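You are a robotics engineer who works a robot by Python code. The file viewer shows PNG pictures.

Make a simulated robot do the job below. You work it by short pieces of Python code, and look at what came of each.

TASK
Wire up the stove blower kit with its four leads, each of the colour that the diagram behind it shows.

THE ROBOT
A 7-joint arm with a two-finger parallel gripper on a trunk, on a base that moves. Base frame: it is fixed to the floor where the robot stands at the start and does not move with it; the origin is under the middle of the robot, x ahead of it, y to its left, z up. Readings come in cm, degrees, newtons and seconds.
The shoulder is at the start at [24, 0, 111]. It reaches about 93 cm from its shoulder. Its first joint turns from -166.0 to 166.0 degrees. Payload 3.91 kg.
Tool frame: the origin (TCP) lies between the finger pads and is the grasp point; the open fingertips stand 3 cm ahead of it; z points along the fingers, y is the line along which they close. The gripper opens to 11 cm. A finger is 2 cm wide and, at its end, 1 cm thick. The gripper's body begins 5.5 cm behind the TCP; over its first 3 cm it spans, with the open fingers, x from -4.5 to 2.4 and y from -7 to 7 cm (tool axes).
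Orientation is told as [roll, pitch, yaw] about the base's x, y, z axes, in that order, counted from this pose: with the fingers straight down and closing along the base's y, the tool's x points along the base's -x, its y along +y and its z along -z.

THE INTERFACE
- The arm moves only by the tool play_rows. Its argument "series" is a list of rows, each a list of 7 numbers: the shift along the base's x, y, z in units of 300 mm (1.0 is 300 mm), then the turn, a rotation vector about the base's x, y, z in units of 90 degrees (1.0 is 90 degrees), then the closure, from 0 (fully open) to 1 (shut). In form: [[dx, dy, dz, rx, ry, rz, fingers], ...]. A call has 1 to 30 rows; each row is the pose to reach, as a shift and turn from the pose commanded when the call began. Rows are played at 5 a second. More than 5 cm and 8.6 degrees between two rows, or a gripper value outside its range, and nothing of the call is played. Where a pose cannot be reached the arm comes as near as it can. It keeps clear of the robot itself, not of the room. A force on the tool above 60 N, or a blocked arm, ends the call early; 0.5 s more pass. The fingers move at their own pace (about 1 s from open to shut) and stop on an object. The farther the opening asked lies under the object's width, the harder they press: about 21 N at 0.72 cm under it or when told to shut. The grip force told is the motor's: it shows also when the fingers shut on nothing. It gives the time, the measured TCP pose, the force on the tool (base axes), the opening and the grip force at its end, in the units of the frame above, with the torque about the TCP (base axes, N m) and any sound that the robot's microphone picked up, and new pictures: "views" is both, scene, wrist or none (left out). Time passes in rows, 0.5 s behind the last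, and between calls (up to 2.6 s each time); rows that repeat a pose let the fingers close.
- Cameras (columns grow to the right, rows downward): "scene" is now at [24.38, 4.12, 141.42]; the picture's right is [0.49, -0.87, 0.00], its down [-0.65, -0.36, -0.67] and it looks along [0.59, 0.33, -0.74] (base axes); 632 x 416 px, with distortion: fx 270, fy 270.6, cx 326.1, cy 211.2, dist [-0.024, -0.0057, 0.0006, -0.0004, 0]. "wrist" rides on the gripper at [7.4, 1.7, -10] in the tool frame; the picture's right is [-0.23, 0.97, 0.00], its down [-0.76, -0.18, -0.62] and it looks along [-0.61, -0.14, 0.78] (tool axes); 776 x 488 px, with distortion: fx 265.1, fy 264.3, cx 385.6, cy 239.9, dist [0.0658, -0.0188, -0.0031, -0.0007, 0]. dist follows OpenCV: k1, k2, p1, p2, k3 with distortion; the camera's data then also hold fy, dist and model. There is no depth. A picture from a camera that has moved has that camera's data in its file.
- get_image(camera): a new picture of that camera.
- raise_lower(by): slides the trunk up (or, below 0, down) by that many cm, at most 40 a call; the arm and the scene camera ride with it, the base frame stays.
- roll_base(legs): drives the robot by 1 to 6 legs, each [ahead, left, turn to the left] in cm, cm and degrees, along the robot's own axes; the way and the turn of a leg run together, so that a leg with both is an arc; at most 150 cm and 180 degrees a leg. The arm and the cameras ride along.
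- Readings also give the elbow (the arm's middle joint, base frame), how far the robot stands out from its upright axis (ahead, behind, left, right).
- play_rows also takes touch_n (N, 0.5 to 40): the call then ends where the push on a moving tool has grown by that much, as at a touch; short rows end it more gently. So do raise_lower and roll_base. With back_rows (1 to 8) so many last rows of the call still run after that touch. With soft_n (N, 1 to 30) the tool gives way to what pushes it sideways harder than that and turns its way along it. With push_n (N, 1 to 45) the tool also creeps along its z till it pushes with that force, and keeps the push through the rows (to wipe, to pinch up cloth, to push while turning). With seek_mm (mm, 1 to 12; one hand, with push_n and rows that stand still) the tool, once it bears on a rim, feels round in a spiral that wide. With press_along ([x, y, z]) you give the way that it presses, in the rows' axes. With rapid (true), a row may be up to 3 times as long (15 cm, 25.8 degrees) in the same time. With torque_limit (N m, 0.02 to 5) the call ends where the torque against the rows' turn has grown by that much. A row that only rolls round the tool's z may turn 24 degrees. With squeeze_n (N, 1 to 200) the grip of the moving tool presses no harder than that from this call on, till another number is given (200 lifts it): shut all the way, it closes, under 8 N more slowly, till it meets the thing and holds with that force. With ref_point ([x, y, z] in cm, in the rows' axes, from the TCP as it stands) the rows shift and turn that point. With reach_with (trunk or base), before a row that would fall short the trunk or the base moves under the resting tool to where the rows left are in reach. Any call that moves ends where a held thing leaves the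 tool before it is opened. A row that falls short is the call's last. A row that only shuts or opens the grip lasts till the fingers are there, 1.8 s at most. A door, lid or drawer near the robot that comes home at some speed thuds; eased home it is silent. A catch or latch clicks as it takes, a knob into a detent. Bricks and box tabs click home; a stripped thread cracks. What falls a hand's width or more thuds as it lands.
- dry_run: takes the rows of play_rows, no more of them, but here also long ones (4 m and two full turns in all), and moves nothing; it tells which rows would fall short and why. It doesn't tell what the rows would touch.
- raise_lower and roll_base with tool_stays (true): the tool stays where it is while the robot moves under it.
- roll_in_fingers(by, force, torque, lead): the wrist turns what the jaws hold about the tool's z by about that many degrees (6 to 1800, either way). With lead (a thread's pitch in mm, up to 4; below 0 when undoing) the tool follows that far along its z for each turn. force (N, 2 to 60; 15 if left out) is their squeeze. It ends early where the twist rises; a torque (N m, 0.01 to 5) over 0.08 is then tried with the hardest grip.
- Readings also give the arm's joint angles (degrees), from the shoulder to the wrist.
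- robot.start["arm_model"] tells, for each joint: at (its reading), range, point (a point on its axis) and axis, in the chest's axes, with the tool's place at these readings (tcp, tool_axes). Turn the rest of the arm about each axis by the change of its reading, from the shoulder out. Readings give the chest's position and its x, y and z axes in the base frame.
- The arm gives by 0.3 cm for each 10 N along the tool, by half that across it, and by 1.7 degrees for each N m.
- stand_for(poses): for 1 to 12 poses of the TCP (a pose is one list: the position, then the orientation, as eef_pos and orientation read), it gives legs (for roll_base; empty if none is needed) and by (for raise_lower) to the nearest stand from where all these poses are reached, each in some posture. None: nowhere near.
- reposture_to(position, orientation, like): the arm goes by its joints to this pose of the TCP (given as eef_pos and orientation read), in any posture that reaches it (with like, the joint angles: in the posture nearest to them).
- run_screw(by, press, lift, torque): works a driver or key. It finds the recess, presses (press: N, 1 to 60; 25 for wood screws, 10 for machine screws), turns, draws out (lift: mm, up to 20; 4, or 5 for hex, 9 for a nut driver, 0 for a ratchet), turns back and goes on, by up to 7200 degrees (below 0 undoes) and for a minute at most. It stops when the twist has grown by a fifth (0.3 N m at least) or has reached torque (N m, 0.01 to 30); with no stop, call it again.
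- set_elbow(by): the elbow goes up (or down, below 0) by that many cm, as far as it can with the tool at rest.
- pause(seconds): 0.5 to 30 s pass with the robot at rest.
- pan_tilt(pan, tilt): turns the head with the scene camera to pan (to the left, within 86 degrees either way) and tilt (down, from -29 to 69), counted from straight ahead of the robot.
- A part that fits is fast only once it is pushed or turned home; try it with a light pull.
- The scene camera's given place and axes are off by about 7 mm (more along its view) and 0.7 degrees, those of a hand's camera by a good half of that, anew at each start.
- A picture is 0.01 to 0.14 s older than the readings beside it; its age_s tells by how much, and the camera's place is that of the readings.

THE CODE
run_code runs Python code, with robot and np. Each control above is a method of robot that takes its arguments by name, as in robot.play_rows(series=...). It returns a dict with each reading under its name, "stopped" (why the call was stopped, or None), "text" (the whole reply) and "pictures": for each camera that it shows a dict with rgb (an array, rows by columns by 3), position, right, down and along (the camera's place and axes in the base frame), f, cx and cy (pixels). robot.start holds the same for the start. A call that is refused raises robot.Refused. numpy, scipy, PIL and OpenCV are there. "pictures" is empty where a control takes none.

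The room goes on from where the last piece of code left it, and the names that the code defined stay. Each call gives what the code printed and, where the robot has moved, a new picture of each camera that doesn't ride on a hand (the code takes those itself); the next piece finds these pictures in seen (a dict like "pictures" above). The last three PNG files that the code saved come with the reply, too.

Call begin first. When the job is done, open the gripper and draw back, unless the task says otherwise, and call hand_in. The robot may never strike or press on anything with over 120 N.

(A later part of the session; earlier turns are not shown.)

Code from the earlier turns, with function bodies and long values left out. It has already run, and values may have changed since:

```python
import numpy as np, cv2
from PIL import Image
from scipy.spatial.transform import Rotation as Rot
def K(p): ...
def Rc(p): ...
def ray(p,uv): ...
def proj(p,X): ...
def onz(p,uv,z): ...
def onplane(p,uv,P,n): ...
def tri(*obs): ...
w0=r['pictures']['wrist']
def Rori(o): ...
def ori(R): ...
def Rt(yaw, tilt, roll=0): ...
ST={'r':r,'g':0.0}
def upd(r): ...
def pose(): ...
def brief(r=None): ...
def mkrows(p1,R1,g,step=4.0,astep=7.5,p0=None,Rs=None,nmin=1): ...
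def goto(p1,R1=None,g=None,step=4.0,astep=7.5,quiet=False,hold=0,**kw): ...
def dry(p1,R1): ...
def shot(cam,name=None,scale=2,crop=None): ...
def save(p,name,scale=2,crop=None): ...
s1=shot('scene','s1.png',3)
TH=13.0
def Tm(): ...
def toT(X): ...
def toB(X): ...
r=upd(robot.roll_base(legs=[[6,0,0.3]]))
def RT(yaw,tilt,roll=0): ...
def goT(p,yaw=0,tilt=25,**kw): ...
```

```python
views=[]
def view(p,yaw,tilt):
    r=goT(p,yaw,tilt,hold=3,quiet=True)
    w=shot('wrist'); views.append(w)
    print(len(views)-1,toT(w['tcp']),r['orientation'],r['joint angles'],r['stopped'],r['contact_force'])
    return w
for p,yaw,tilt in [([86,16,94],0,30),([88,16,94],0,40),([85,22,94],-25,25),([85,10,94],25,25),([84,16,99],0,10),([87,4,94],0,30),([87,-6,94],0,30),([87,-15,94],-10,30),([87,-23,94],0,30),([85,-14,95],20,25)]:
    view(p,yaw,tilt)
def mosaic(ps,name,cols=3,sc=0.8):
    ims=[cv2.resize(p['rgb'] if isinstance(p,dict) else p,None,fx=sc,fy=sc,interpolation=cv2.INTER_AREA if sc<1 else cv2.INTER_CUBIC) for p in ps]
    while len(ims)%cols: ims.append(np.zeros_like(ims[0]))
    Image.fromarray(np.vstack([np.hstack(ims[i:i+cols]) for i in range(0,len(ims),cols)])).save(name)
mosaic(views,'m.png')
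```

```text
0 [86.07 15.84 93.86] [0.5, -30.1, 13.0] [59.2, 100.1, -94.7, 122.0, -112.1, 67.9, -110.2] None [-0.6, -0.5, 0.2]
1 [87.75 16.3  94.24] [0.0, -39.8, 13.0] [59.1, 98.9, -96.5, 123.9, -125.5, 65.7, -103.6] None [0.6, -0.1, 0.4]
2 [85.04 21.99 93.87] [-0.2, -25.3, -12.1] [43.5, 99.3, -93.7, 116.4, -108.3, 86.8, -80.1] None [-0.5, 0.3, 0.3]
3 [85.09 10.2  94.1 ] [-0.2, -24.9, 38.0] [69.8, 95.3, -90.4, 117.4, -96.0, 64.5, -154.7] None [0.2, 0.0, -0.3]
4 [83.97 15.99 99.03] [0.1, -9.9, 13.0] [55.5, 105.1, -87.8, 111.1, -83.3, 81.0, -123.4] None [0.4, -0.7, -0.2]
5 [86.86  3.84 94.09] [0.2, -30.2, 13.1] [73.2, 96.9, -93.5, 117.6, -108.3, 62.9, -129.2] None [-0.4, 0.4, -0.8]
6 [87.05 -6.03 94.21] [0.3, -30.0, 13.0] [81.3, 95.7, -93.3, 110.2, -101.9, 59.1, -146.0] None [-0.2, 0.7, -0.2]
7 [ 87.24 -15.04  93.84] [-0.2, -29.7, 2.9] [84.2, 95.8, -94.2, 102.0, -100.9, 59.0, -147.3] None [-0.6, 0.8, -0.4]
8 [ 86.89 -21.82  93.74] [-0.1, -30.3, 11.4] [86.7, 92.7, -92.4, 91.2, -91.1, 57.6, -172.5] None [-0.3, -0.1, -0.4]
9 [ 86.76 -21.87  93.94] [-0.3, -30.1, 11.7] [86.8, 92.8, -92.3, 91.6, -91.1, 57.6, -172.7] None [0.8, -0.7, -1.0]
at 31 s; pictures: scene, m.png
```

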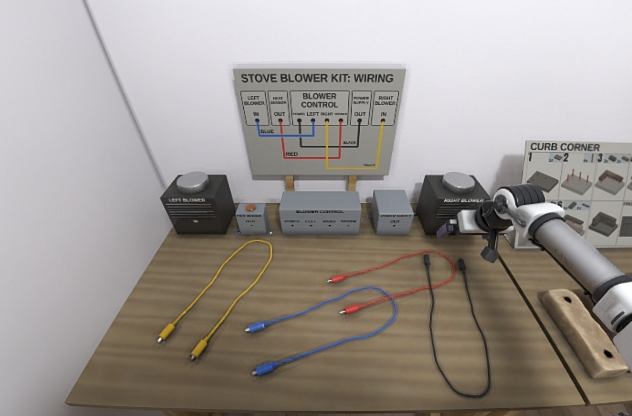

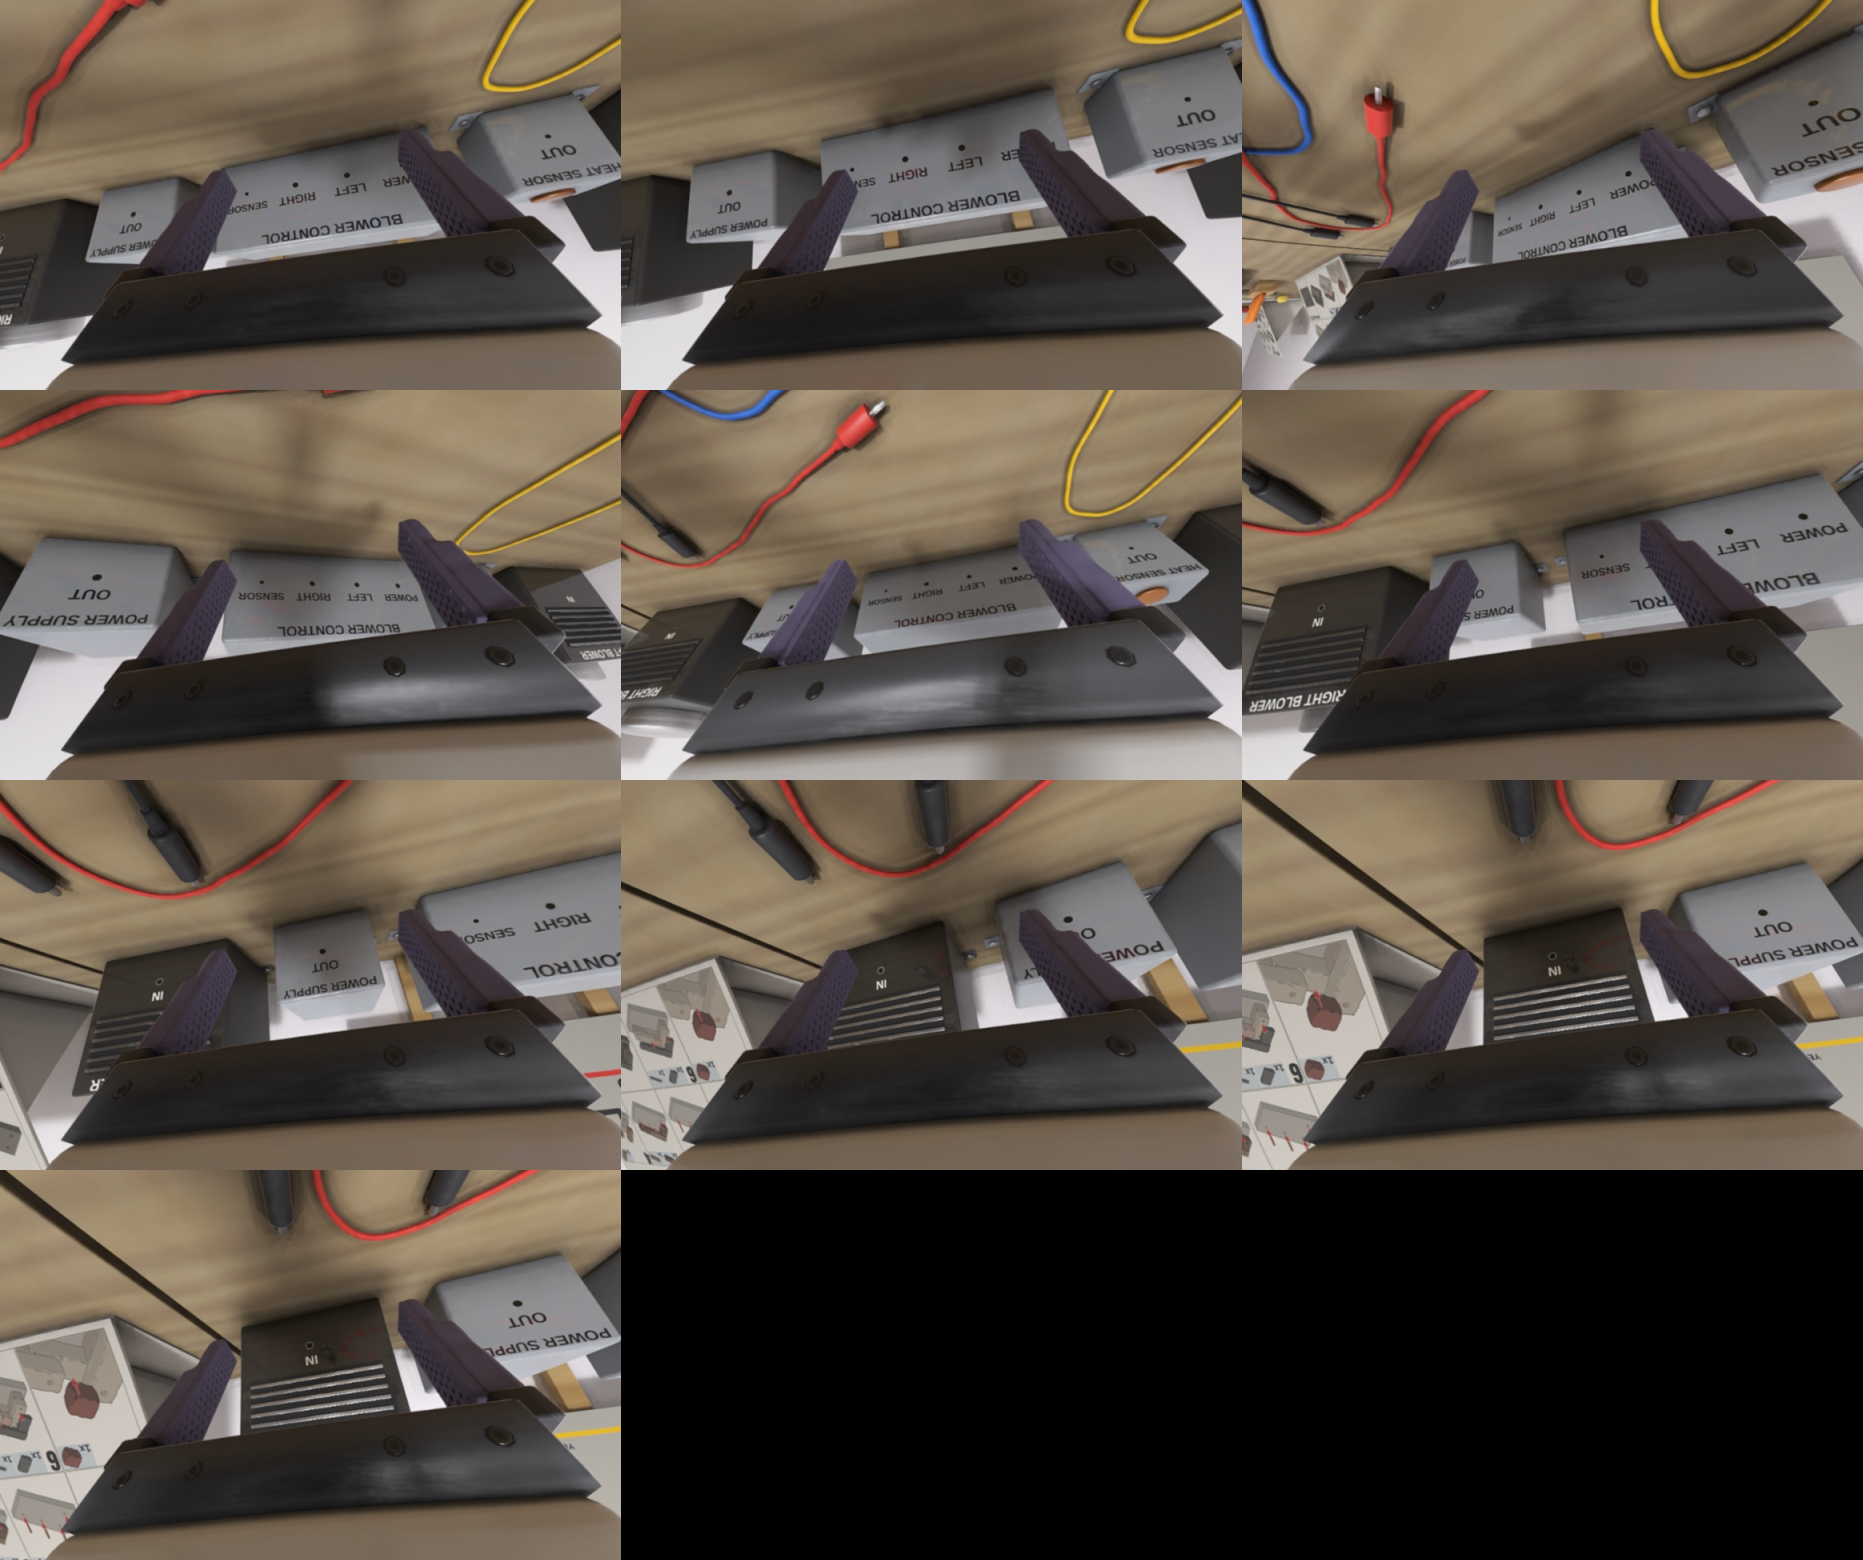

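```python
for w in views:
    print(w['R'].T@(w['position']-w['tcp']), Rot.from_matrix(w['R'].T@Rc(w)).as_euler('xyz',degrees=True), w['age_s'])
print({k:v for k,v in views[0].items() if k!='rgb'})
print(ST['r'].keys())
```

```text
[  7.4    1.98 -10.1 ] [-38.52  -0.13 103.13] 0.042
[ 7.4   1.83 -9.97] [-38.69  -0.15 103.09] 0.039
[  7.59   1.73 -10.13] [-38.55  -0.13 103.14] 0.035
[ 7.25  1.81 -9.95] [-38.56   0.03 102.96] 0.03
[ 7.49  1.8  -9.98] [-38.62  -0.03 103.17] 0.026
[ 7.36  1.87 -9.91] [-38.42  -0.02 103.24] 0.022
[ 7.45  1.9  -9.97] [-38.63  -0.07 103.15] 0.019
[  7.53   1.88 -10.14] [-38.45   0.01 103.07] 0.049
[  7.35   1.69 -10.1 ] [-38.46   0.02 103.17] 0.03
[  7.31   1.8  -10.01] [-38.65   0.13 103.07] 0.029
{'position': array([68.69, 34.06, 98.9 ]), 'right': array([-0.03,  0.99,  0.12]), 'down': array([ 0.38, -0.1 ,  0.92]), 'along': array([ 0.92,  0.07, -0.37]), 'f': 265.1, 'cx': 385.6, 'cy': 239.9, 'fy': 264.3, 'dist': array([ 0.07, -0.02, -0.  , -0.  ,  0.  ]), 'model': 'radial', 'age_s': 0.042, 'tcp': array([80.3 , 34.8 , 93.86]), 'R': array([[-0.84, -0.23,  0.49],
       [-0.19,  0.97,  0.12],
       [-0.5 ,  0.01, -0.87]])}
dict_keys(['stopped', 'text', 'clock', 'eef_pos', 'orientation', 'contact_force', 'ft_torque', 'grip_width', 'grasp_force', 'joint angles', 'elbow', 'out of reach, approached as far as the arm can', "joints allow a turn about the tool's z of", 'trunk travel left (down, up)', 'robot x, y, heading', 'stands out', 'chest position', 'chest axes', 'head pan, tilt', 'pictures'])
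at 31 s; pictures: none, as the robot has not moved
```

```python
from scipy.optimize import least_squares
from scipy import ndimage as ndi
SOC={k:toB([95.5,b,88.2]) for k,b in dict(LB=53.6,HS=37.05,P=24.9,L=19.36,R=13.82,S=8.28,PS=-5.3,RB=-23.3).items()}
# rough pixel picks from the mosaic (scale .8)
picks={0:dict(HS=(548,136),L=(347,175),R=(295,185),S=(247,194),PS=(133,214)),
1:dict(HS=(1187,99),L=(962,148),R=(905,159),PS=(729,192)),
2:dict(HS=(1813,103),P=(1628,174),L=(1579,192),R=(1540,207),S=(1509,219)),
3:dict(P=(398,586),L=(357,585),R=(312,583),S=(262,582),PS=(96,577)),
4:dict(HS=(1131,548),P=(1015,568),L=(969,576),R=(926,583),S=(886,591),PS=(791,606)),
5:dict(P=(1803,516),L=(1729,531),S=(1602,556),RB=(1321,608)),
6:dict(R=(550,906),S=(476,921),PS=(322,951),RB=(159,981)),
7:dict(PS=(1068,919),RB=(881,970)),
8:dict(PS=(1763,912),RB=(1553,956)),
9:dict(PS=(517,1303),RB=(309,1345))}
def blob(p,uv,rad=6,ring=False):
    g=p['rgb'].astype(float).mean(2); u,v=uv
    for it in range(3):
        u0,v0=int(round(u)),int(round(v)); W=rad+2
        sub=g[v0-W:v0+W+1,u0-W:u0+W+1]; yy,xx=np.mgrid[-W:W+1,-W:W+1]
        rr=np.hypot(xx+u0-u,yy+v0-v)
        bg=np.median(sub[(rr>rad-1)&(rr<rad+1)])
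        if ring:
            sm=ndi.gaussian_filter(sub,1.0); m=rr<3.5
            wt=np.clip(np.percentile(sm[m],60)-sm,0,None)*m
        else:
            d=bg-sub; wt=np.clip(d-0.25*d[rr<rad].max(),0,None)*(rr<rad)
        u=u0+(wt*xx).sum()/wt.sum(); v=v0+(wt*yy).sum()/wt.sum()
    return np.array([u,v])
OBS=[]
for i,d in picks.items():
    for k,(x,y) in d.items():
        uv=((x-621*(i%3))/0.8,(y-390*(i//3))/0.8)
        OBS.append((views[i],k,blob(views[i],uv,ring=k in('RB','LB'))))
CAL=np.zeros(6)
def cal(p,c=None):
    c=CAL if c is None else c
    R=Rc(p); q=dict(p); R2=R@Rot.from_rotvec(c[3:],degrees=True).as_matrix()
    q['position']=p['position']+R@c[:3]; q['right'],q['down'],q['along']=R2.T; return q
def BA(obs,fixcal=False):
    ks=sorted(set(k for _,k,_ in obs))
    def f(x):
        c=CAL if fixcal else x[:6]
        return np.concatenate([proj(cal(p,c),x[6+3*ks.index(k):9+3*ks.index(k)])[0]-uv for p,k,uv in obs]+[x[:3]/0.4*0.3,x[3:6]/0.4*0.3])
    x0=np.concatenate([CAL]+[SOC[k] for k in ks])
    s=least_squares(f,x0,loss='soft_l1',f_scale=0.7)
    res=f(s.x)[:-6].reshape(-1,2); sd=np.sqrt(np.diag(np.linalg.inv(s.jac.T@s.jac)))*res.std()
    print('cal',s.x[:6],'sd',sd[:6],'rms',res.std())
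    for j,k in enumerate(ks): print(k,toT(s.x[6+3*j:9+3*j]),sd[6+3*j:9+3*j])
    return s.x[:6],{k:s.x[6+3*j:9+3*j] for j,k in enumerate(ks)},res
c,S_,res=BA(OBS)
for (p,k,uv),e in zip(OBS,res): print([i for i,v in enumerate(views) if v is p],k,uv,e)
```

```text
cal [ 0.02 -0.66  0.69 -0.14 -0.08  0.05] sd [0.09 0.13 0.05 0.17 0.13 0.05] rms 0.49675526252555846
HS [95.21 36.27 88.85] [0.06 0.06 0.13]
L [94.95 18.88 88.81] [0.05 0.07 0.1 ]
P [95.02 24.3  88.82] [0.04 0.07 0.11]
PS [94.65 -5.28 88.82] [0.05 0.07 0.1 ]
R [94.8  13.49 88.87] [0.04 0.07 0.1 ]
RB [ 94.46 -22.85  88.78] [0.1  0.07 0.11]
S [94.76  8.08 88.85] [0.05 0.07 0.1 ]
[0] HS [684.55 170.05] [ 0.34 -0.5 ]
[0] L [433.24 218.62] [-0.11 -0.82]
[0] R [368.86 230.71] [-0.06 -0.59]
[0] S [308.08 241.96] [-0.33 -0.56]
[0] PS [166.11 267.52] [-0.02 -0.38]
[1] HS [707.93 123.71] [0.08 1.67]
[1] L [425.53 184.26] [-0.05  0.73]
[1] R [354.83 198.58] [0.04 0.98]
[1] PS [135.01 240.43] [0.26 0.62]
[2] HS [713.65 128.69] [-0.04 -0.47]
[2] P [482.52 216.73] [ 0.07 -0.48]
[2] L [420.89 240.  ] [ 0.2  -0.33]
[2] R [372.79 258.28] [-0.05 -0.02]
[2] S [333.69 273.01] [0.06 0.13]
[3] P [496.71 244.3 ] [-0.16  0.21]
[3] L [445.65 243.05] [-0.19  0.06]
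[3] R [389.79 241.52] [0.16 0.2 ]
[3] S [326.89 239.77] [-0.31  0.14]
[3] PS [120.83 233.91] [-0.62 -0.29]
[4] HS [637.41 197.19] [-0.95  0.48]
[4] P [491.94 222.82] [-0.44  0.05]
[4] L [434.68 232.79] [-0.23  0.03]
[4] R [381.3  242.04] [ 0.07 -0.13]
[4] S [330.71 250.74] [ 0.14 -0.01]
[4] PS [212.73 271.03] [0.82 0.  ]
[5] P [701.03 157.83] [0.19 0.17]
[5] L [608.24 176.34] [0.22 0.09]
[5] S [449.19 207.69] [0.7  0.23]
[5] RB [ 98.77 272.03] [-0.31  0.8 ]
[6] R [687.6  157.26] [-0.13 -0.17]
[6] S [594.62 175.87] [-0.11 -0.07]
[6] PS [402.84 213.77] [ 1.16 -0.2 ]
[6] RB [198.92 251.81] [ 1.53 -0.48]
[7] PS [558.49 174.17] [-1.06  0.81]
[7] RB [324.2  237.74] [-0.16  0.47]
[8] PS [650.55 165.44] [0.23 0.24]
[8] RB [387.78 219.74] [0.06 0.07]
[9] PS [646.51 166.44] [ 0.13 -0.88]
[9] RB [386.57 218.93] [-0.28 -0.81]
at 31 s; pictures: none, as the robot has not moved
```

```python
CAL=c; SOC.update(S_); SOC['LB']=toB([95.4,52.6,88.8]); TH=12.3
n0=len(views)
for p,yaw,tilt in [([84,-10,97],0,30),([88,12,93],0,35),([84,16,97],-45,10),([84,14,97],40,10),([87,28,94],0,30),([88,36,94],0,35),([86,42,95],20,25),([87,50,94],10,30),([87,52,94],0,30),([80,40,100],0,20)]:
    view(p,yaw,tilt)
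def mark(p,pts,col=(0,255,0),r=7):
    im=p['rgb'].copy()
    for X in pts:
        if np.dot(X-p['position'],p['along'])<=0: continue
        u,v=proj(cal(p) if p['rgb'].shape[1]>700 else p,X)[0]
        if abs(u)<2000 and abs(v)<2000: cv2.circle(im,(int(u*16),int(v*16)),r*16,col,1,cv2.LINE_AA,4)
    return im
mosaic([mark(v,SOC.values()) for v in views[n0:]],'m.png')
```

```text
10 [ 84.12 -10.03  97.1 ] [0.0, -29.8, 12.1] [88.9, 98.5, -90.6, 110.5, -94.9, 59.2, -153.7] None [-0.6, 1.0, -0.3]
11 [87.95 11.99 92.74] [0.1, -35.3, 12.3] [64.8, 94.4, -96.8, 120.5, -121.8, 64.3, -114.0] None [0.5, -0.4, 0.0]
12 [84.01 15.89 97.01] [0.0, -10.0, -32.5] [52.0, 97.0, -87.6, 109.4, -92.2, 92.2, -76.8] None [-0.5, 0.4, -0.1]
13 [83.84 14.02 96.92] [-0.2, -9.9, 52.5] [60.0, 92.0, -84.0, 110.0, -88.1, 85.3, -168.9] None [-0.2, 0.0, -0.7]
14 [87.07 28.   94.03] [0.3, -30.1, 12.0] [41.7, 89.7, -91.1, 115.5, -120.0, 81.6, -102.5] None [0.1, -0.1, -0.2]
15 [88.25 36.34 93.83] [-0.1, -34.8, 12.2] [29.0, 90.3, -92.3, 109.8, -125.1, 83.7, -95.4] None [0.4, 0.3, -0.5]
16 [85.77 41.84 95.01] [-0.1, -24.9, 32.4] [24.8, 91.4, -88.8, 105.2, -110.6, 79.1, -116.7] None [1.1, 0.9, 0.5]
17 [86.96 49.68 93.97] [0.1, -30.1, 22.3] [10.9, 90.1, -91.3, 95.5, -119.4, 81.6, -102.0] None [-0.1, 0.6, -0.7]
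18 [87.02 52.04 94.1 ] [0.1, -30.0, 12.1] [4.3, 90.3, -91.5, 89.2, -119.6, 86.5, -92.7] None [-0.3, -0.8, -0.2]
19 [ 79.91  40.22 100.13] [0.0, -20.1, 12.4] [23.4, 92.5, -82.4, 111.3, -105.2, 95.5, -92.9] None [-0.8, -1.0, 0.1]
at 48 s; pictures: scene, m.png
```

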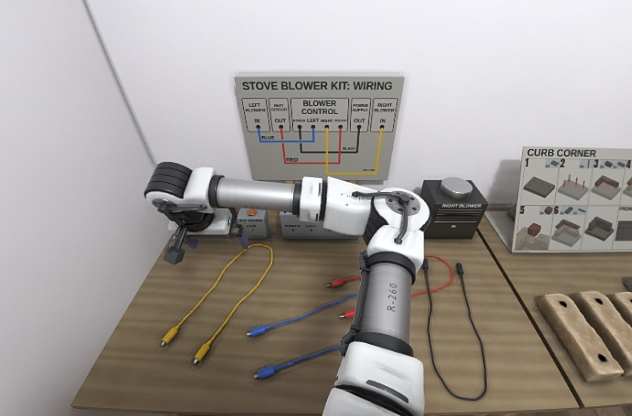

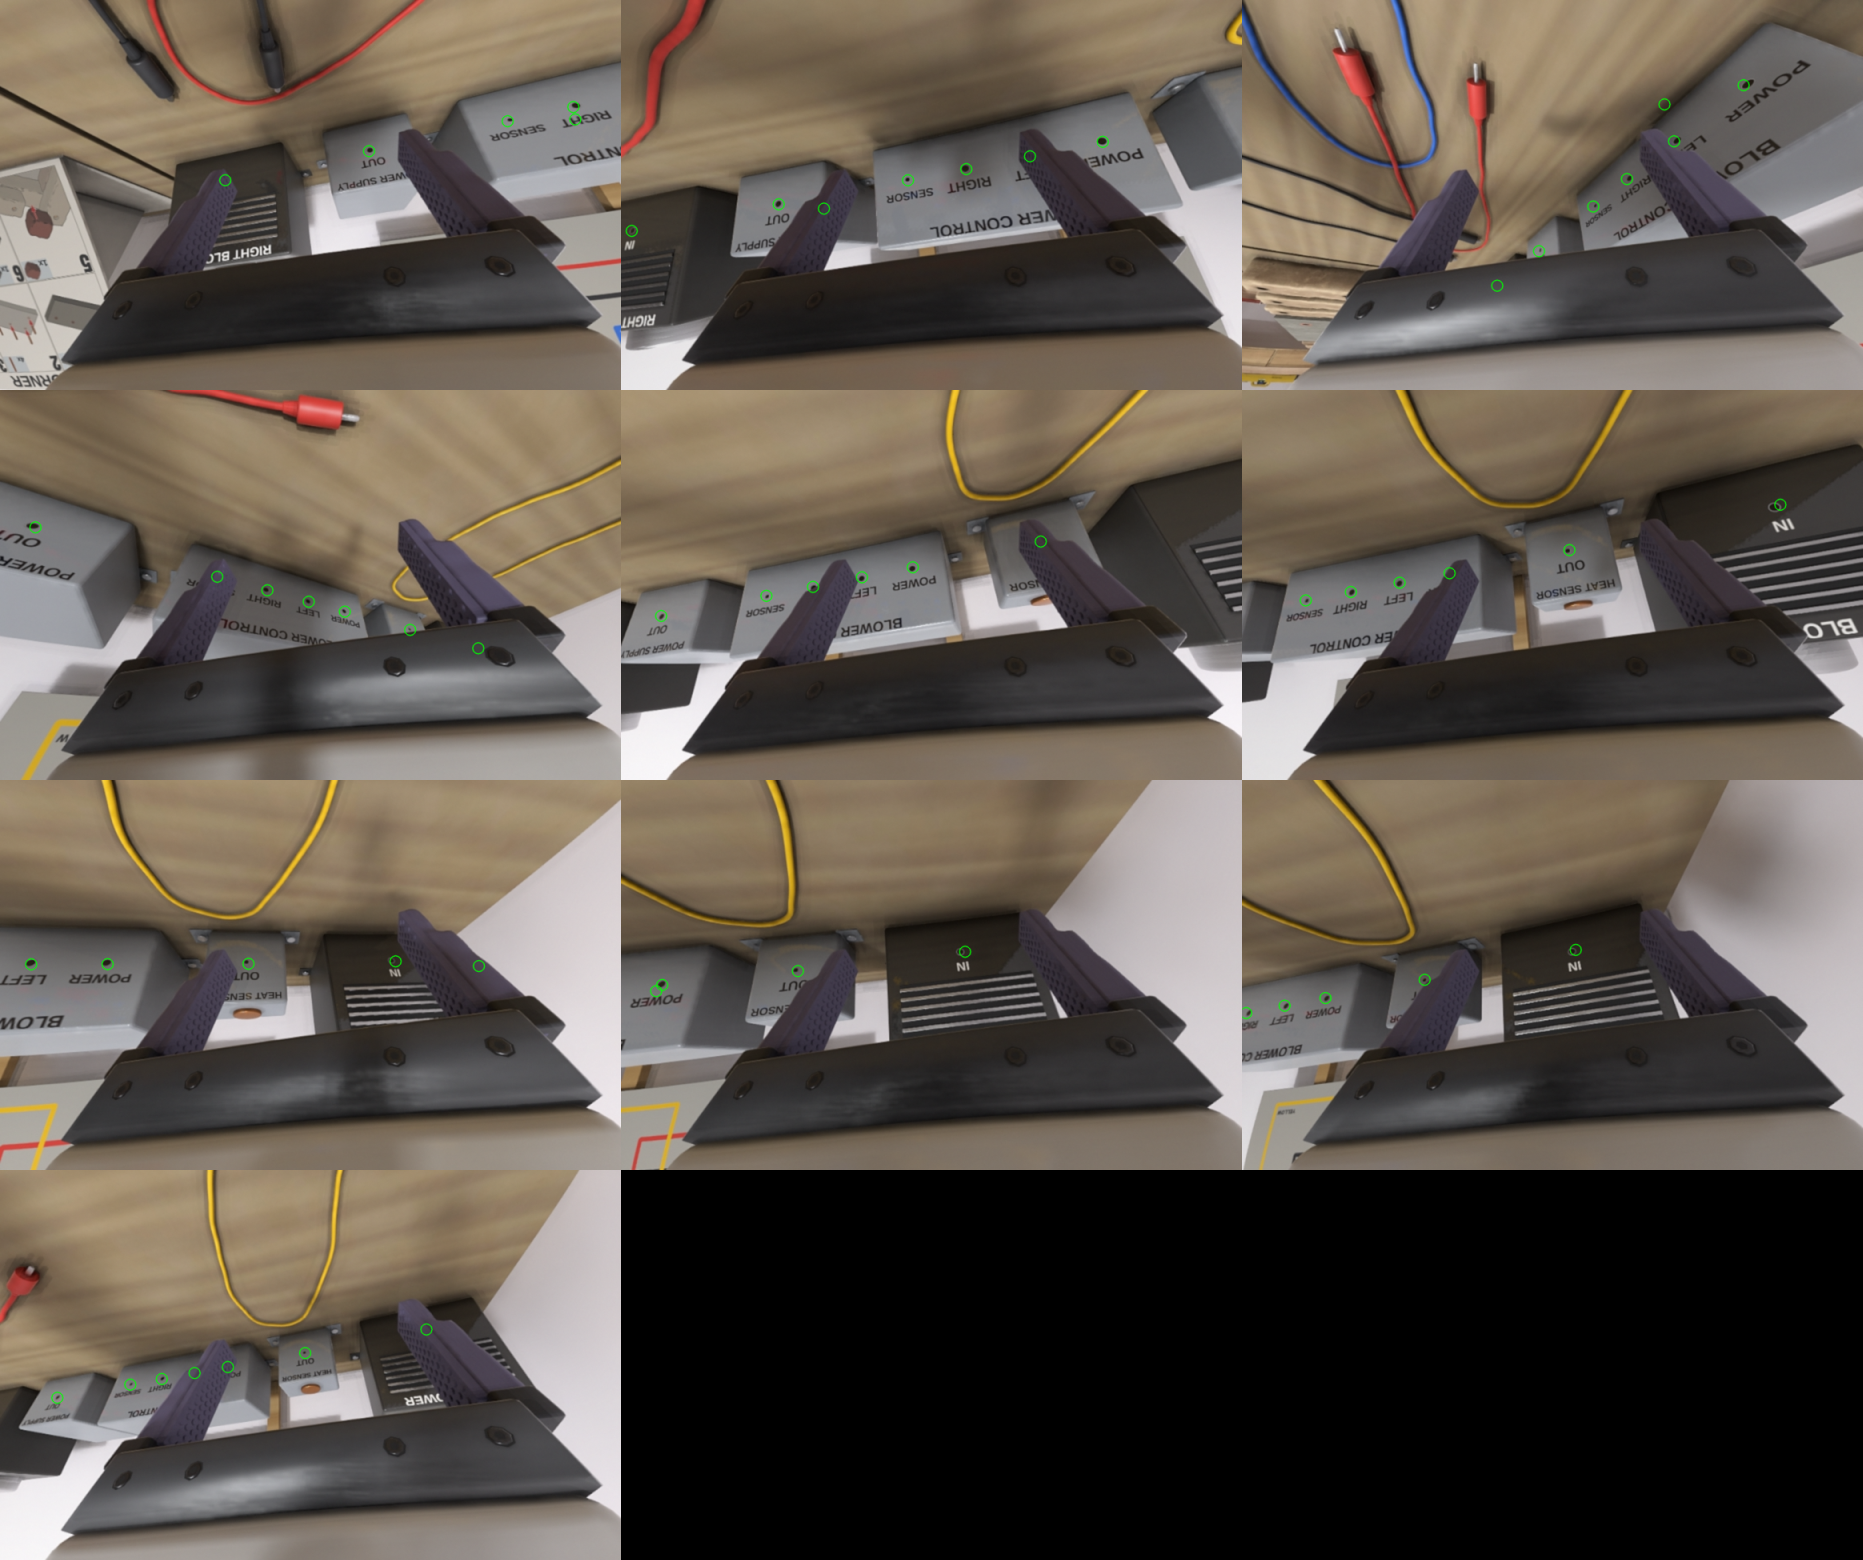

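```python
use={10:['PS','S','R'],11:['RB','PS','S','R','P'],12:['S','R'],13:['PS','R','L','P'],14:['PS','S','P'],15:['S','R','L','HS','LB'],16:['L','P','HS','LB'],17:['P','HS','LB'],18:['L','P','HS','LB'],19:['PS','S','R','HS']}
SOC['LB']=toB([95.0,53.4,88.8])
print(toT(SOC['HS']))
X,e=tri((cal(views[15]),((1775-1242)/.8,(507-390)/.8)),(cal(views[16]),(395/.8,(961-780)/.8)),(cal(views[17]),((962-621)/.8,(952-780)/.8)),(cal(views[18]),((1573-1242)/.8,(951-780)/.8)));print(toT(X),e);SOC['LB']=X
for i,ks in use.items():
    for k in ks:
        uv=proj(cal(views[i]),SOC[k])[0]
        OBS.append((views[i],k,blob(views[i],uv,ring=k in('RB','LB'))))
def BA2(obs):
    ks=sorted(set(k for _,k,_ in obs)); ps=[]
    for p,_,_ in obs:
        if not any(p is q for q in ps): ps.append(p)
    idx=[[i for i,q in enumerate(ps) if q is p][0] for p,_,_ in obs]; n=6+3*len(ks)
    def f(x):
        d=x[n:].reshape(-1,6); cs=[cal(p,x[:6]+d[i]) for i,p in enumerate(ps)]
        return np.concatenate([(proj(cs[i],x[6+3*ks.index(k):9+3*ks.index(k)])[0]-uv)/0.25 for i,(p,k,uv) in zip(idx,obs)]+[x[:3]/0.4,x[3:6]/0.4,(d/[.05,.05,.05,.07,.07,.07]).ravel()])
    x0=np.concatenate([CAL]+[SOC[k] for k in ks]+[np.zeros(6*len(ps))])
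    s=least_squares(f,x0,loss='soft_l1',f_scale=2,max_nfev=25)
    res=f(s.x)[:2*len(obs)].reshape(-1,2)*.25; sd=np.sqrt(np.diag(np.linalg.inv(s.jac.T@s.jac)))
    print('cal',s.x[:6],'sd',sd[:6],'rms',res.std(),'pose noise',s.x[n:].reshape(-1,6).std(0))
    for j,k in enumerate(ks): print(k,toT(s.x[6+3*j:9+3*j]),sd[6+3*j:9+3*j])
    return s.x[:6],{k:s.x[6+3*j:9+3*j] for j,k in enumerate(ks)},res
c,S_,res=BA2(OBS)
print(np.abs(res).max(1))
save(views[0],'f.png',6,(240,140,560,260))
```

```text
[94.76 37.43 88.85]
[94.7  53.51 88.9 ] [0.13, 0.15, 0.05, 0.03]
cal [ 0.2  -0.42  0.73 -0.29 -0.31  0.02] sd [0.06 0.1  0.07 0.1  0.06 0.04] rms 0.12418390459589865 pose noise [0.04 0.05 0.04 0.03 0.03 0.03]
HS [94.9  37.35 89.08] [0.06 0.06 0.11]
L [94.84 20.06 89.09] [0.05 0.06 0.11]
LB [94.84 53.36 89.12] [0.09 0.08 0.12]
P [94.85 25.46 89.09] [0.06 0.06 0.11]
PS [94.81 -4.12 89.09] [0.06 0.06 0.11]
R [94.83 14.66 89.09] [0.05 0.06 0.11]
RB [ 94.76 -21.59  89.11] [0.09 0.07 0.11]
S [94.82  9.27 89.09] [0.05 0.06 0.11]
[0.03 0.05 0.05 0.12 0.07 0.04 0.08 0.03 0.08 0.05 0.05 0.05 0.06 0.13 0.03 0.08 0.08 0.08 0.14 0.06 0.04 0.03 0.02 0.08 0.07 0.05 0.04 0.13 0.14
 0.04 0.01 0.05 0.1  0.05 0.04 0.05 0.01 0.06 0.06 0.05 0.05 0.09 0.04 0.03 0.05 0.09 0.06 0.16 0.12 0.08 0.14 0.08 0.07 0.04 0.08 0.19 0.07 0.06
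 0.04 0.12 0.1  0.03 0.01 0.33 0.13 0.07 0.22 0.09 0.16 0.13 0.99 0.15 0.09 0.09 0.08 0.1 ]
at 48 s; pictures: f.png
```

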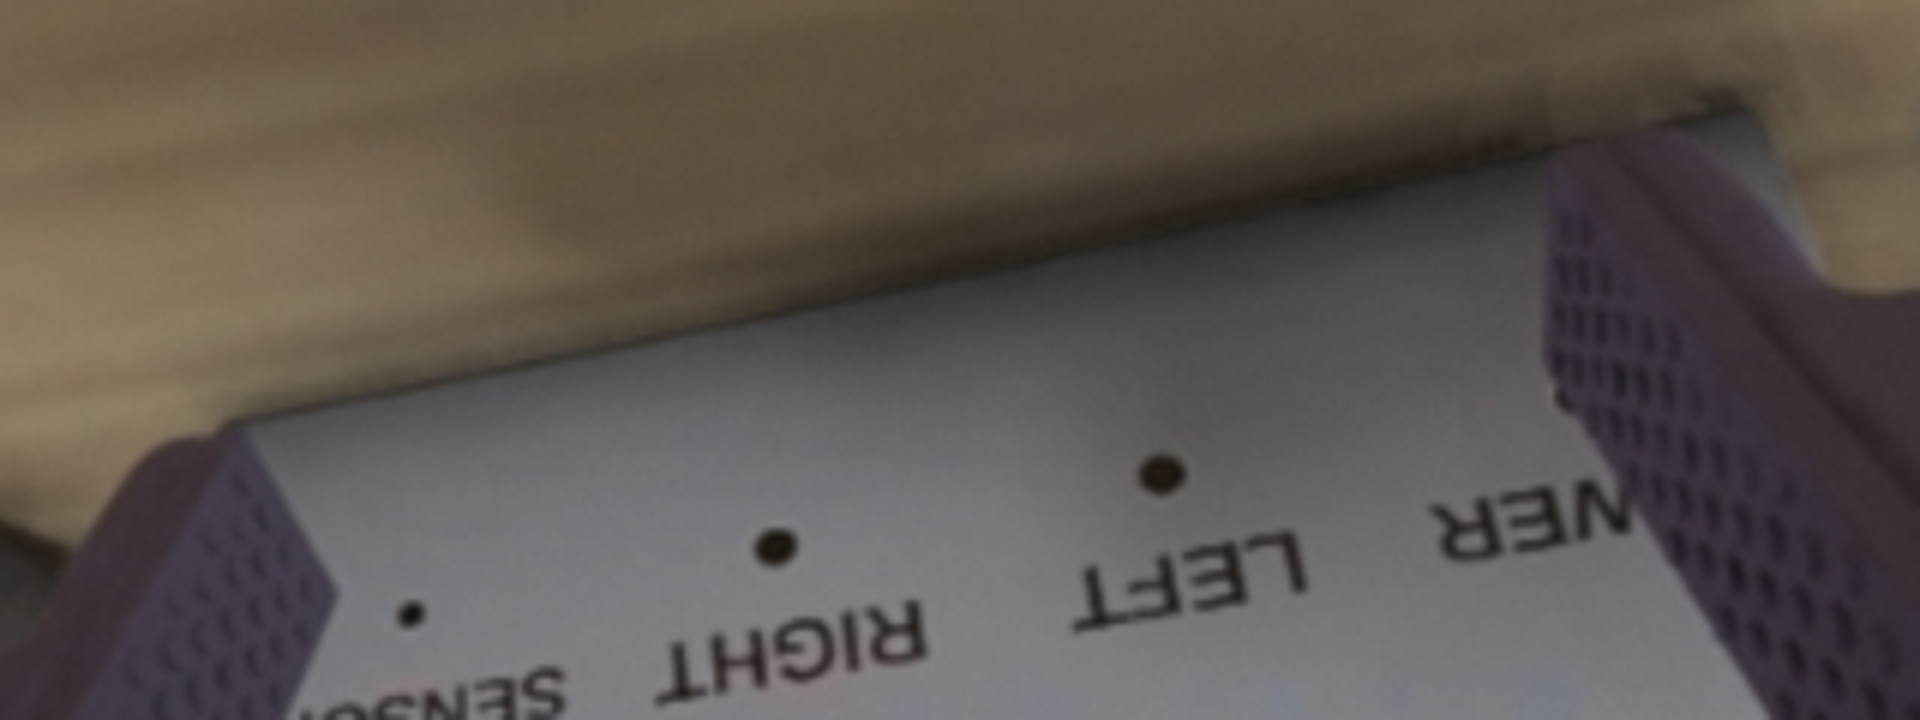

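```python
CAL=c; SOC.update(S_); TH=12.22
pt=np.array([w['R'].T@(w['position']-w['tcp']) for w in views]); print(pt.mean(0),pt.std(0))
Rn=Rot.from_matrix([w['R'].T@Rc(w) for w in views]).mean().as_matrix(); print(Rn.T)
print(w0['position'],robot.start['eef_pos'])
NOM={k:views[0][k] for k in ('f','fy','cx','cy','dist')}
NOM['position']=pt.mean(0); NOM['right'],NOM['down'],NOM['along']=Rn.T
CT=cal(NOM); print(CT['position'])
for uv,y in [((245,428),-5.49),((337,598),-5.49),((1552,160),5.49),((1545,355),5.49)]:
    uv=np.array(uv)/6-0.42+[240,140]
    print(uv,onplane(CT,uv,[0,y,0],[0,1,0]),onplane(CT,uv,[0,0,3],[0,0,1]),onplane(NOM,uv,[0,0,3],[0,0,1]))
for uv in [(245,428),(1000,270),(1745,108)]:
    uv=np.array(uv)/6-0.42+[240,140]
    print(toT(onplane(cal(views[0]),uv,SOC['L'],toB([1,0,0]))))
for k in SOC: print(k,toT(SOC[k]))
```

```text
[  7.39   1.82 -10.03] [0.09 0.08 0.08]
[[-0.23  0.97  0.  ]
 [-0.76 -0.18 -0.62]
 [-0.61 -0.14  0.78]]
[ 25.76  36.79 128.64] [33.07, 34.99, 118.64]
[ 7.23  1.98 -9.2 ]
[280.41 210.91] [ 0.83 -5.49  3.18] [ 0.92 -5.38  3.  ] [ 0.71 -5.92  3.  ]
[295.75 239.25] [-1.12 -5.49  3.07] [-1.07 -5.45  3.  ] [-1.4  -5.98  3.  ]
[498.25 166.25] [1.55 5.49 1.65] [0.84 5.93 3.  ] [0.64 6.12 3.  ]
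[497.08 198.75] [-0.05  5.49  1.64] [-0.97  5.93  3.  ] [-1.28  6.13  3.  ]
[94.81  6.8  85.59]
[94.81 18.52 85.5 ]
[94.81 28.61 85.49]
LB [94.77 53.49 89.12]
HS [94.85 37.49 89.08]
P [94.81 25.59 89.09]
L [94.81 20.19 89.09]
R [94.81 14.8  89.09]
S [94.81  9.4  89.09]
PS [94.81 -3.99 89.09]
RB [ 94.79 -21.46  89.11]
at 48 s; pictures: none, as the robot has not moved
```

```python
goT([80,26,96],0,0,g=1.0,hold=4)
wc=shot('wrist'); 
goT([80,26,90],0,0,hold=2)
r=goT([80,26,87.5],0,0,step=0.15,touch_n=2.0)
wt=shot('wrist'); print(wt['position']-wt['R']@NOM['position'])
r=upd(robot.pause(seconds=0.5)); brief(r)
goT([80,26,96],0,0,g=0.8,hold=4)
wh=shot('wrist')
save(wc,'f.png',6,(280,140,480,320)); save(wh,'f2.png',6,(280,140,480,320))
print(proj(CT,[[1,0,3],[-1,0,3],[1,0,0],[1,0,-3]]))
```

```text
t 49.5 pos [73.06, 42.24, 95.85] ori [-0.2, 0.2, 12.4] F [-0.5, 0.6, 0.0] T [0.02, 0.0, 0.03] w 0.0 16.0 
   q [42.1, 85.0, -83.2, 109.6, -92.3, 98.3, -112.0] elb [63.72, 7.69, 111.56]  
   > mean force: [-0.21, -0.61, 0.08]
   > joints allow a turn about the tool's z of: [280.0, -60.0]
   T: [80.35 25.82 95.85]
t 50.4 pos [72.38, 42.33, 90.04] ori [0.3, -0.3, 12.4] F [-0.5, -0.6, -0.7] T [-0.01, -0.01, -0.02] w 0.0 15.6 
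   q [43.2, 81.1, -89.3, 110.8, -98.3, 93.4, -111.8] elb [62.9, 7.36, 108.59]  
   > mean force: [0.49, -0.08, -0.66]
   > joints allow a turn about the tool's z of: [290.0, -60.0]
   T: [79.7  26.05 90.04]
t 54.4 pos [72.68, 42.36, 88.02] ori [0.0, 0.1, 11.9] F [0.1, 0.2, 0.1] T [0.01, -0.04, -0.01] w 0.0 16.3 
   q [43.0, 80.0, -91.4, 109.6, -99.7, 92.1, -112.0] elb [62.94, 7.43, 107.72] STOP: stopped in row 18: the force on the tool changed by as much as was asked; the commanded pose now lies on the row's line, as far along as the tool got
   > joints allow a turn about the tool's z of: [290.0, -60.0]
   > stopped in row 18: the force on the tool changed by as much as was asked; the commanded pose now lies on the row's line, as far along as the tool got
   T: [80.   26.02 88.02]
[72.59 42.34 88.08]
t 55.0 pos [72.68, 42.35, 88.02] ori [0.0, 0.1, 11.9] F [-0.2, -0.4, 0.3] T [0.02, 0.0, 0.02] w 0.0 16.3 
   q [43.0, 80.0, -91.4, 109.6, -99.7, 92.1, -112.0] elb [62.94, 7.43, 107.72]  
   > mean force: [-0.23, 0.14, 0.31]
t 56.2 pos [72.68, 42.3, 96.02] ori [0.1, 0.3, 12.3] F [0.1, 1.1, -0.5] T [-0.01, 0.01, 0.02] w 2.2 0.0 
   q [42.5, 86.2, -83.7, 110.2, -91.1, 97.3, -111.6] elb [63.82, 7.45, 112.09]  
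   > mean force: [-0.46, -0.26, 0.46]
   > joints allow a turn about the tool's z of: [280.0, -60.0]
   T: [79.99 25.96 96.02]
[[376.89 189.68]
 [385.9  221.07]
 [374.83 223.67]
 [371.65 275.19]]
at 56 s; pictures: scene, f.png, f2.png
```

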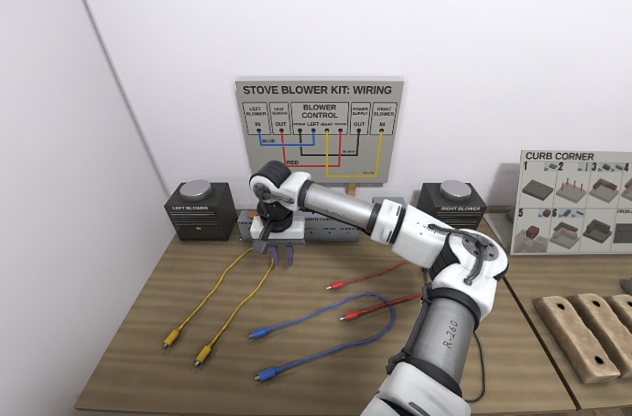

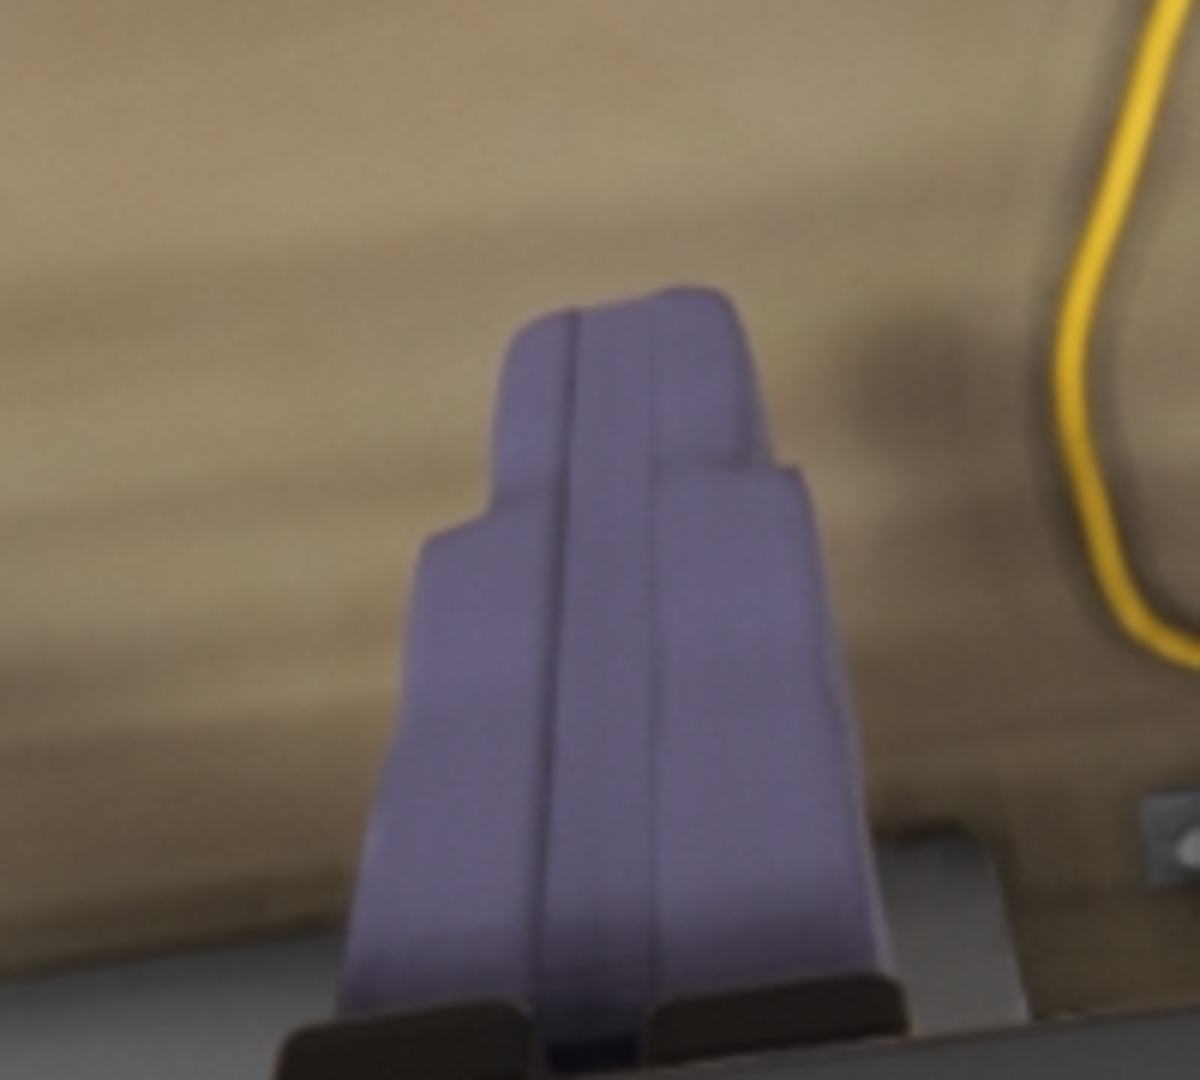

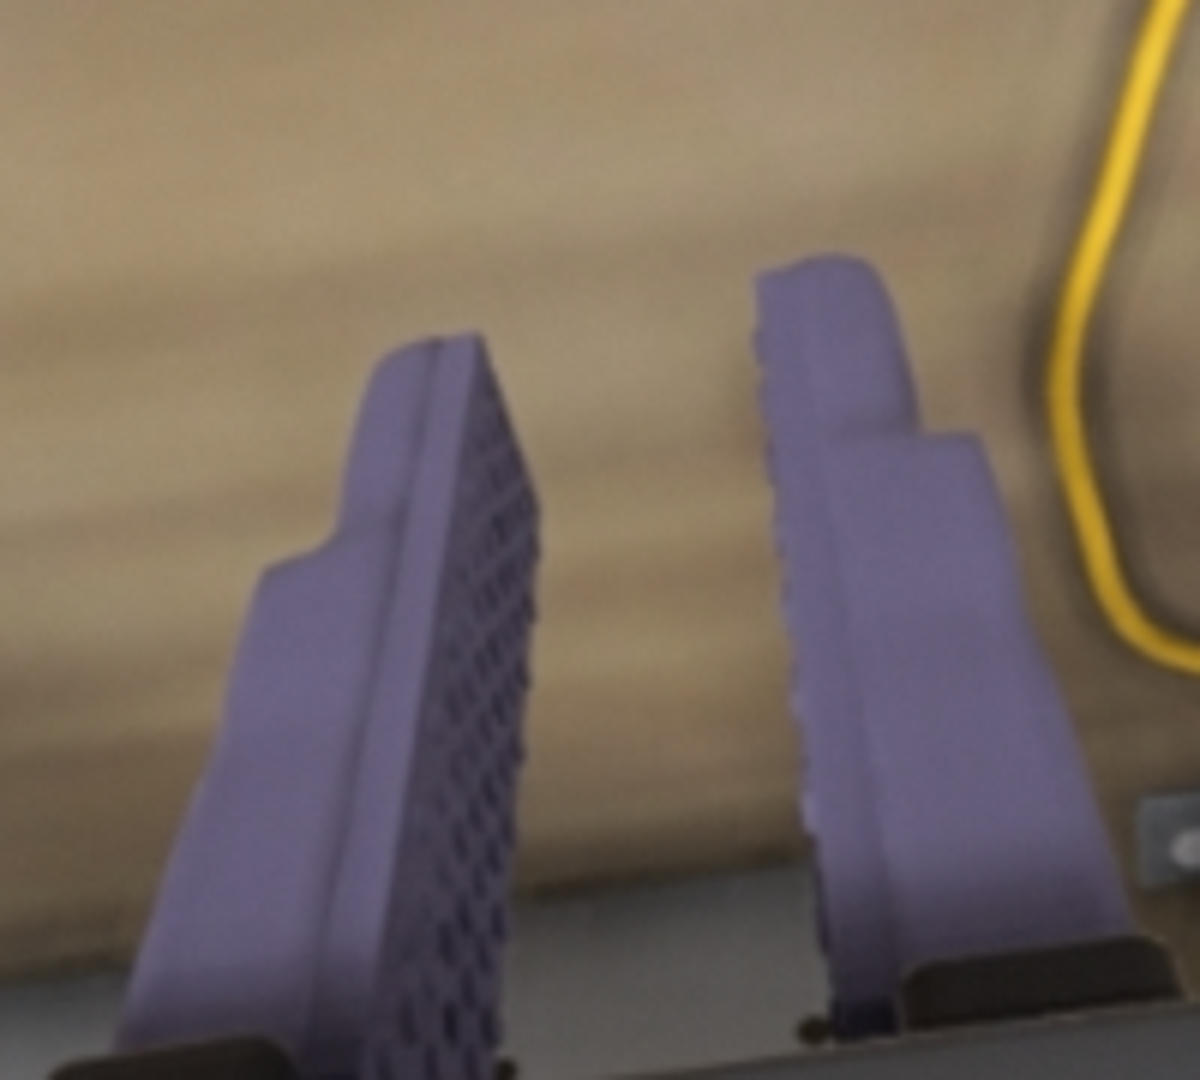

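```python
for uv in [(478,333),(540,510),(756,275)]:
    uv=np.array(uv)/6-0.42+[280,140]; print(onplane(CT,uv,[0,0,2.58],[0,0,1]))
for uv in [(245,428),(337,598),(1552,160),(1545,355)]:
    uv=np.array(uv)/6-0.42+[240,140]; print(onplane(CT,uv,[0,0,2.58],[0,0,1]))
ZT=85.5
goT([72,4,97],0,0,g=0.3,hold=3); wa=shot('wrist','a.png',2)
goT([83,-12,92.5],0,18,g=0.3,hold=3); wb=shot('wrist','b.png',2)
```

```text
[ 1.12 -0.87  2.58]
[-0.74 -0.85  2.58]
[1.12 1.49 2.58]
[ 1.14 -5.13  2.58]
[-0.79 -5.19  2.58]
[1.06 5.79 2.58]
[-0.68  5.8   2.58]
t 58.4 pos [69.46, 19.18, 96.95] ori [-0.2, -0.2, 12.3] F [-0.1, 0.1, -0.5] T [-0.02, 0.0, 0.01] w 7.66 0.1 
   q [79.5, 85.0, -82.4, 125.8, -89.9, 99.2, -133.2] elb [48.02, -9.55, 111.5]  
   > mean force: [-0.03, -0.24, -0.17]
   > joints allow a turn about the tool's z of: [300.0, -30.0]
   T: [71.95  4.04 96.95]
t 60.2 pos [83.59, 5.66, 92.86] ori [0.3, -17.9, 12.3] F [0.1, -0.9, -0.2] T [-0.01, -0.01, 0.03] w 7.66 0.0 
   q [85.3, 82.1, -85.9, 103.1, -102.1, 78.7, -161.6] elb [44.69, -10.95, 109.26]  
   > mean force: [0.62, 0.11, -0.53]
   > joints allow a turn about the tool's z of: [350.0, -10.0]
   T: [ 82.89 -12.16  92.86]
at 60 s; pictures: scene, a.png, b.png
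```

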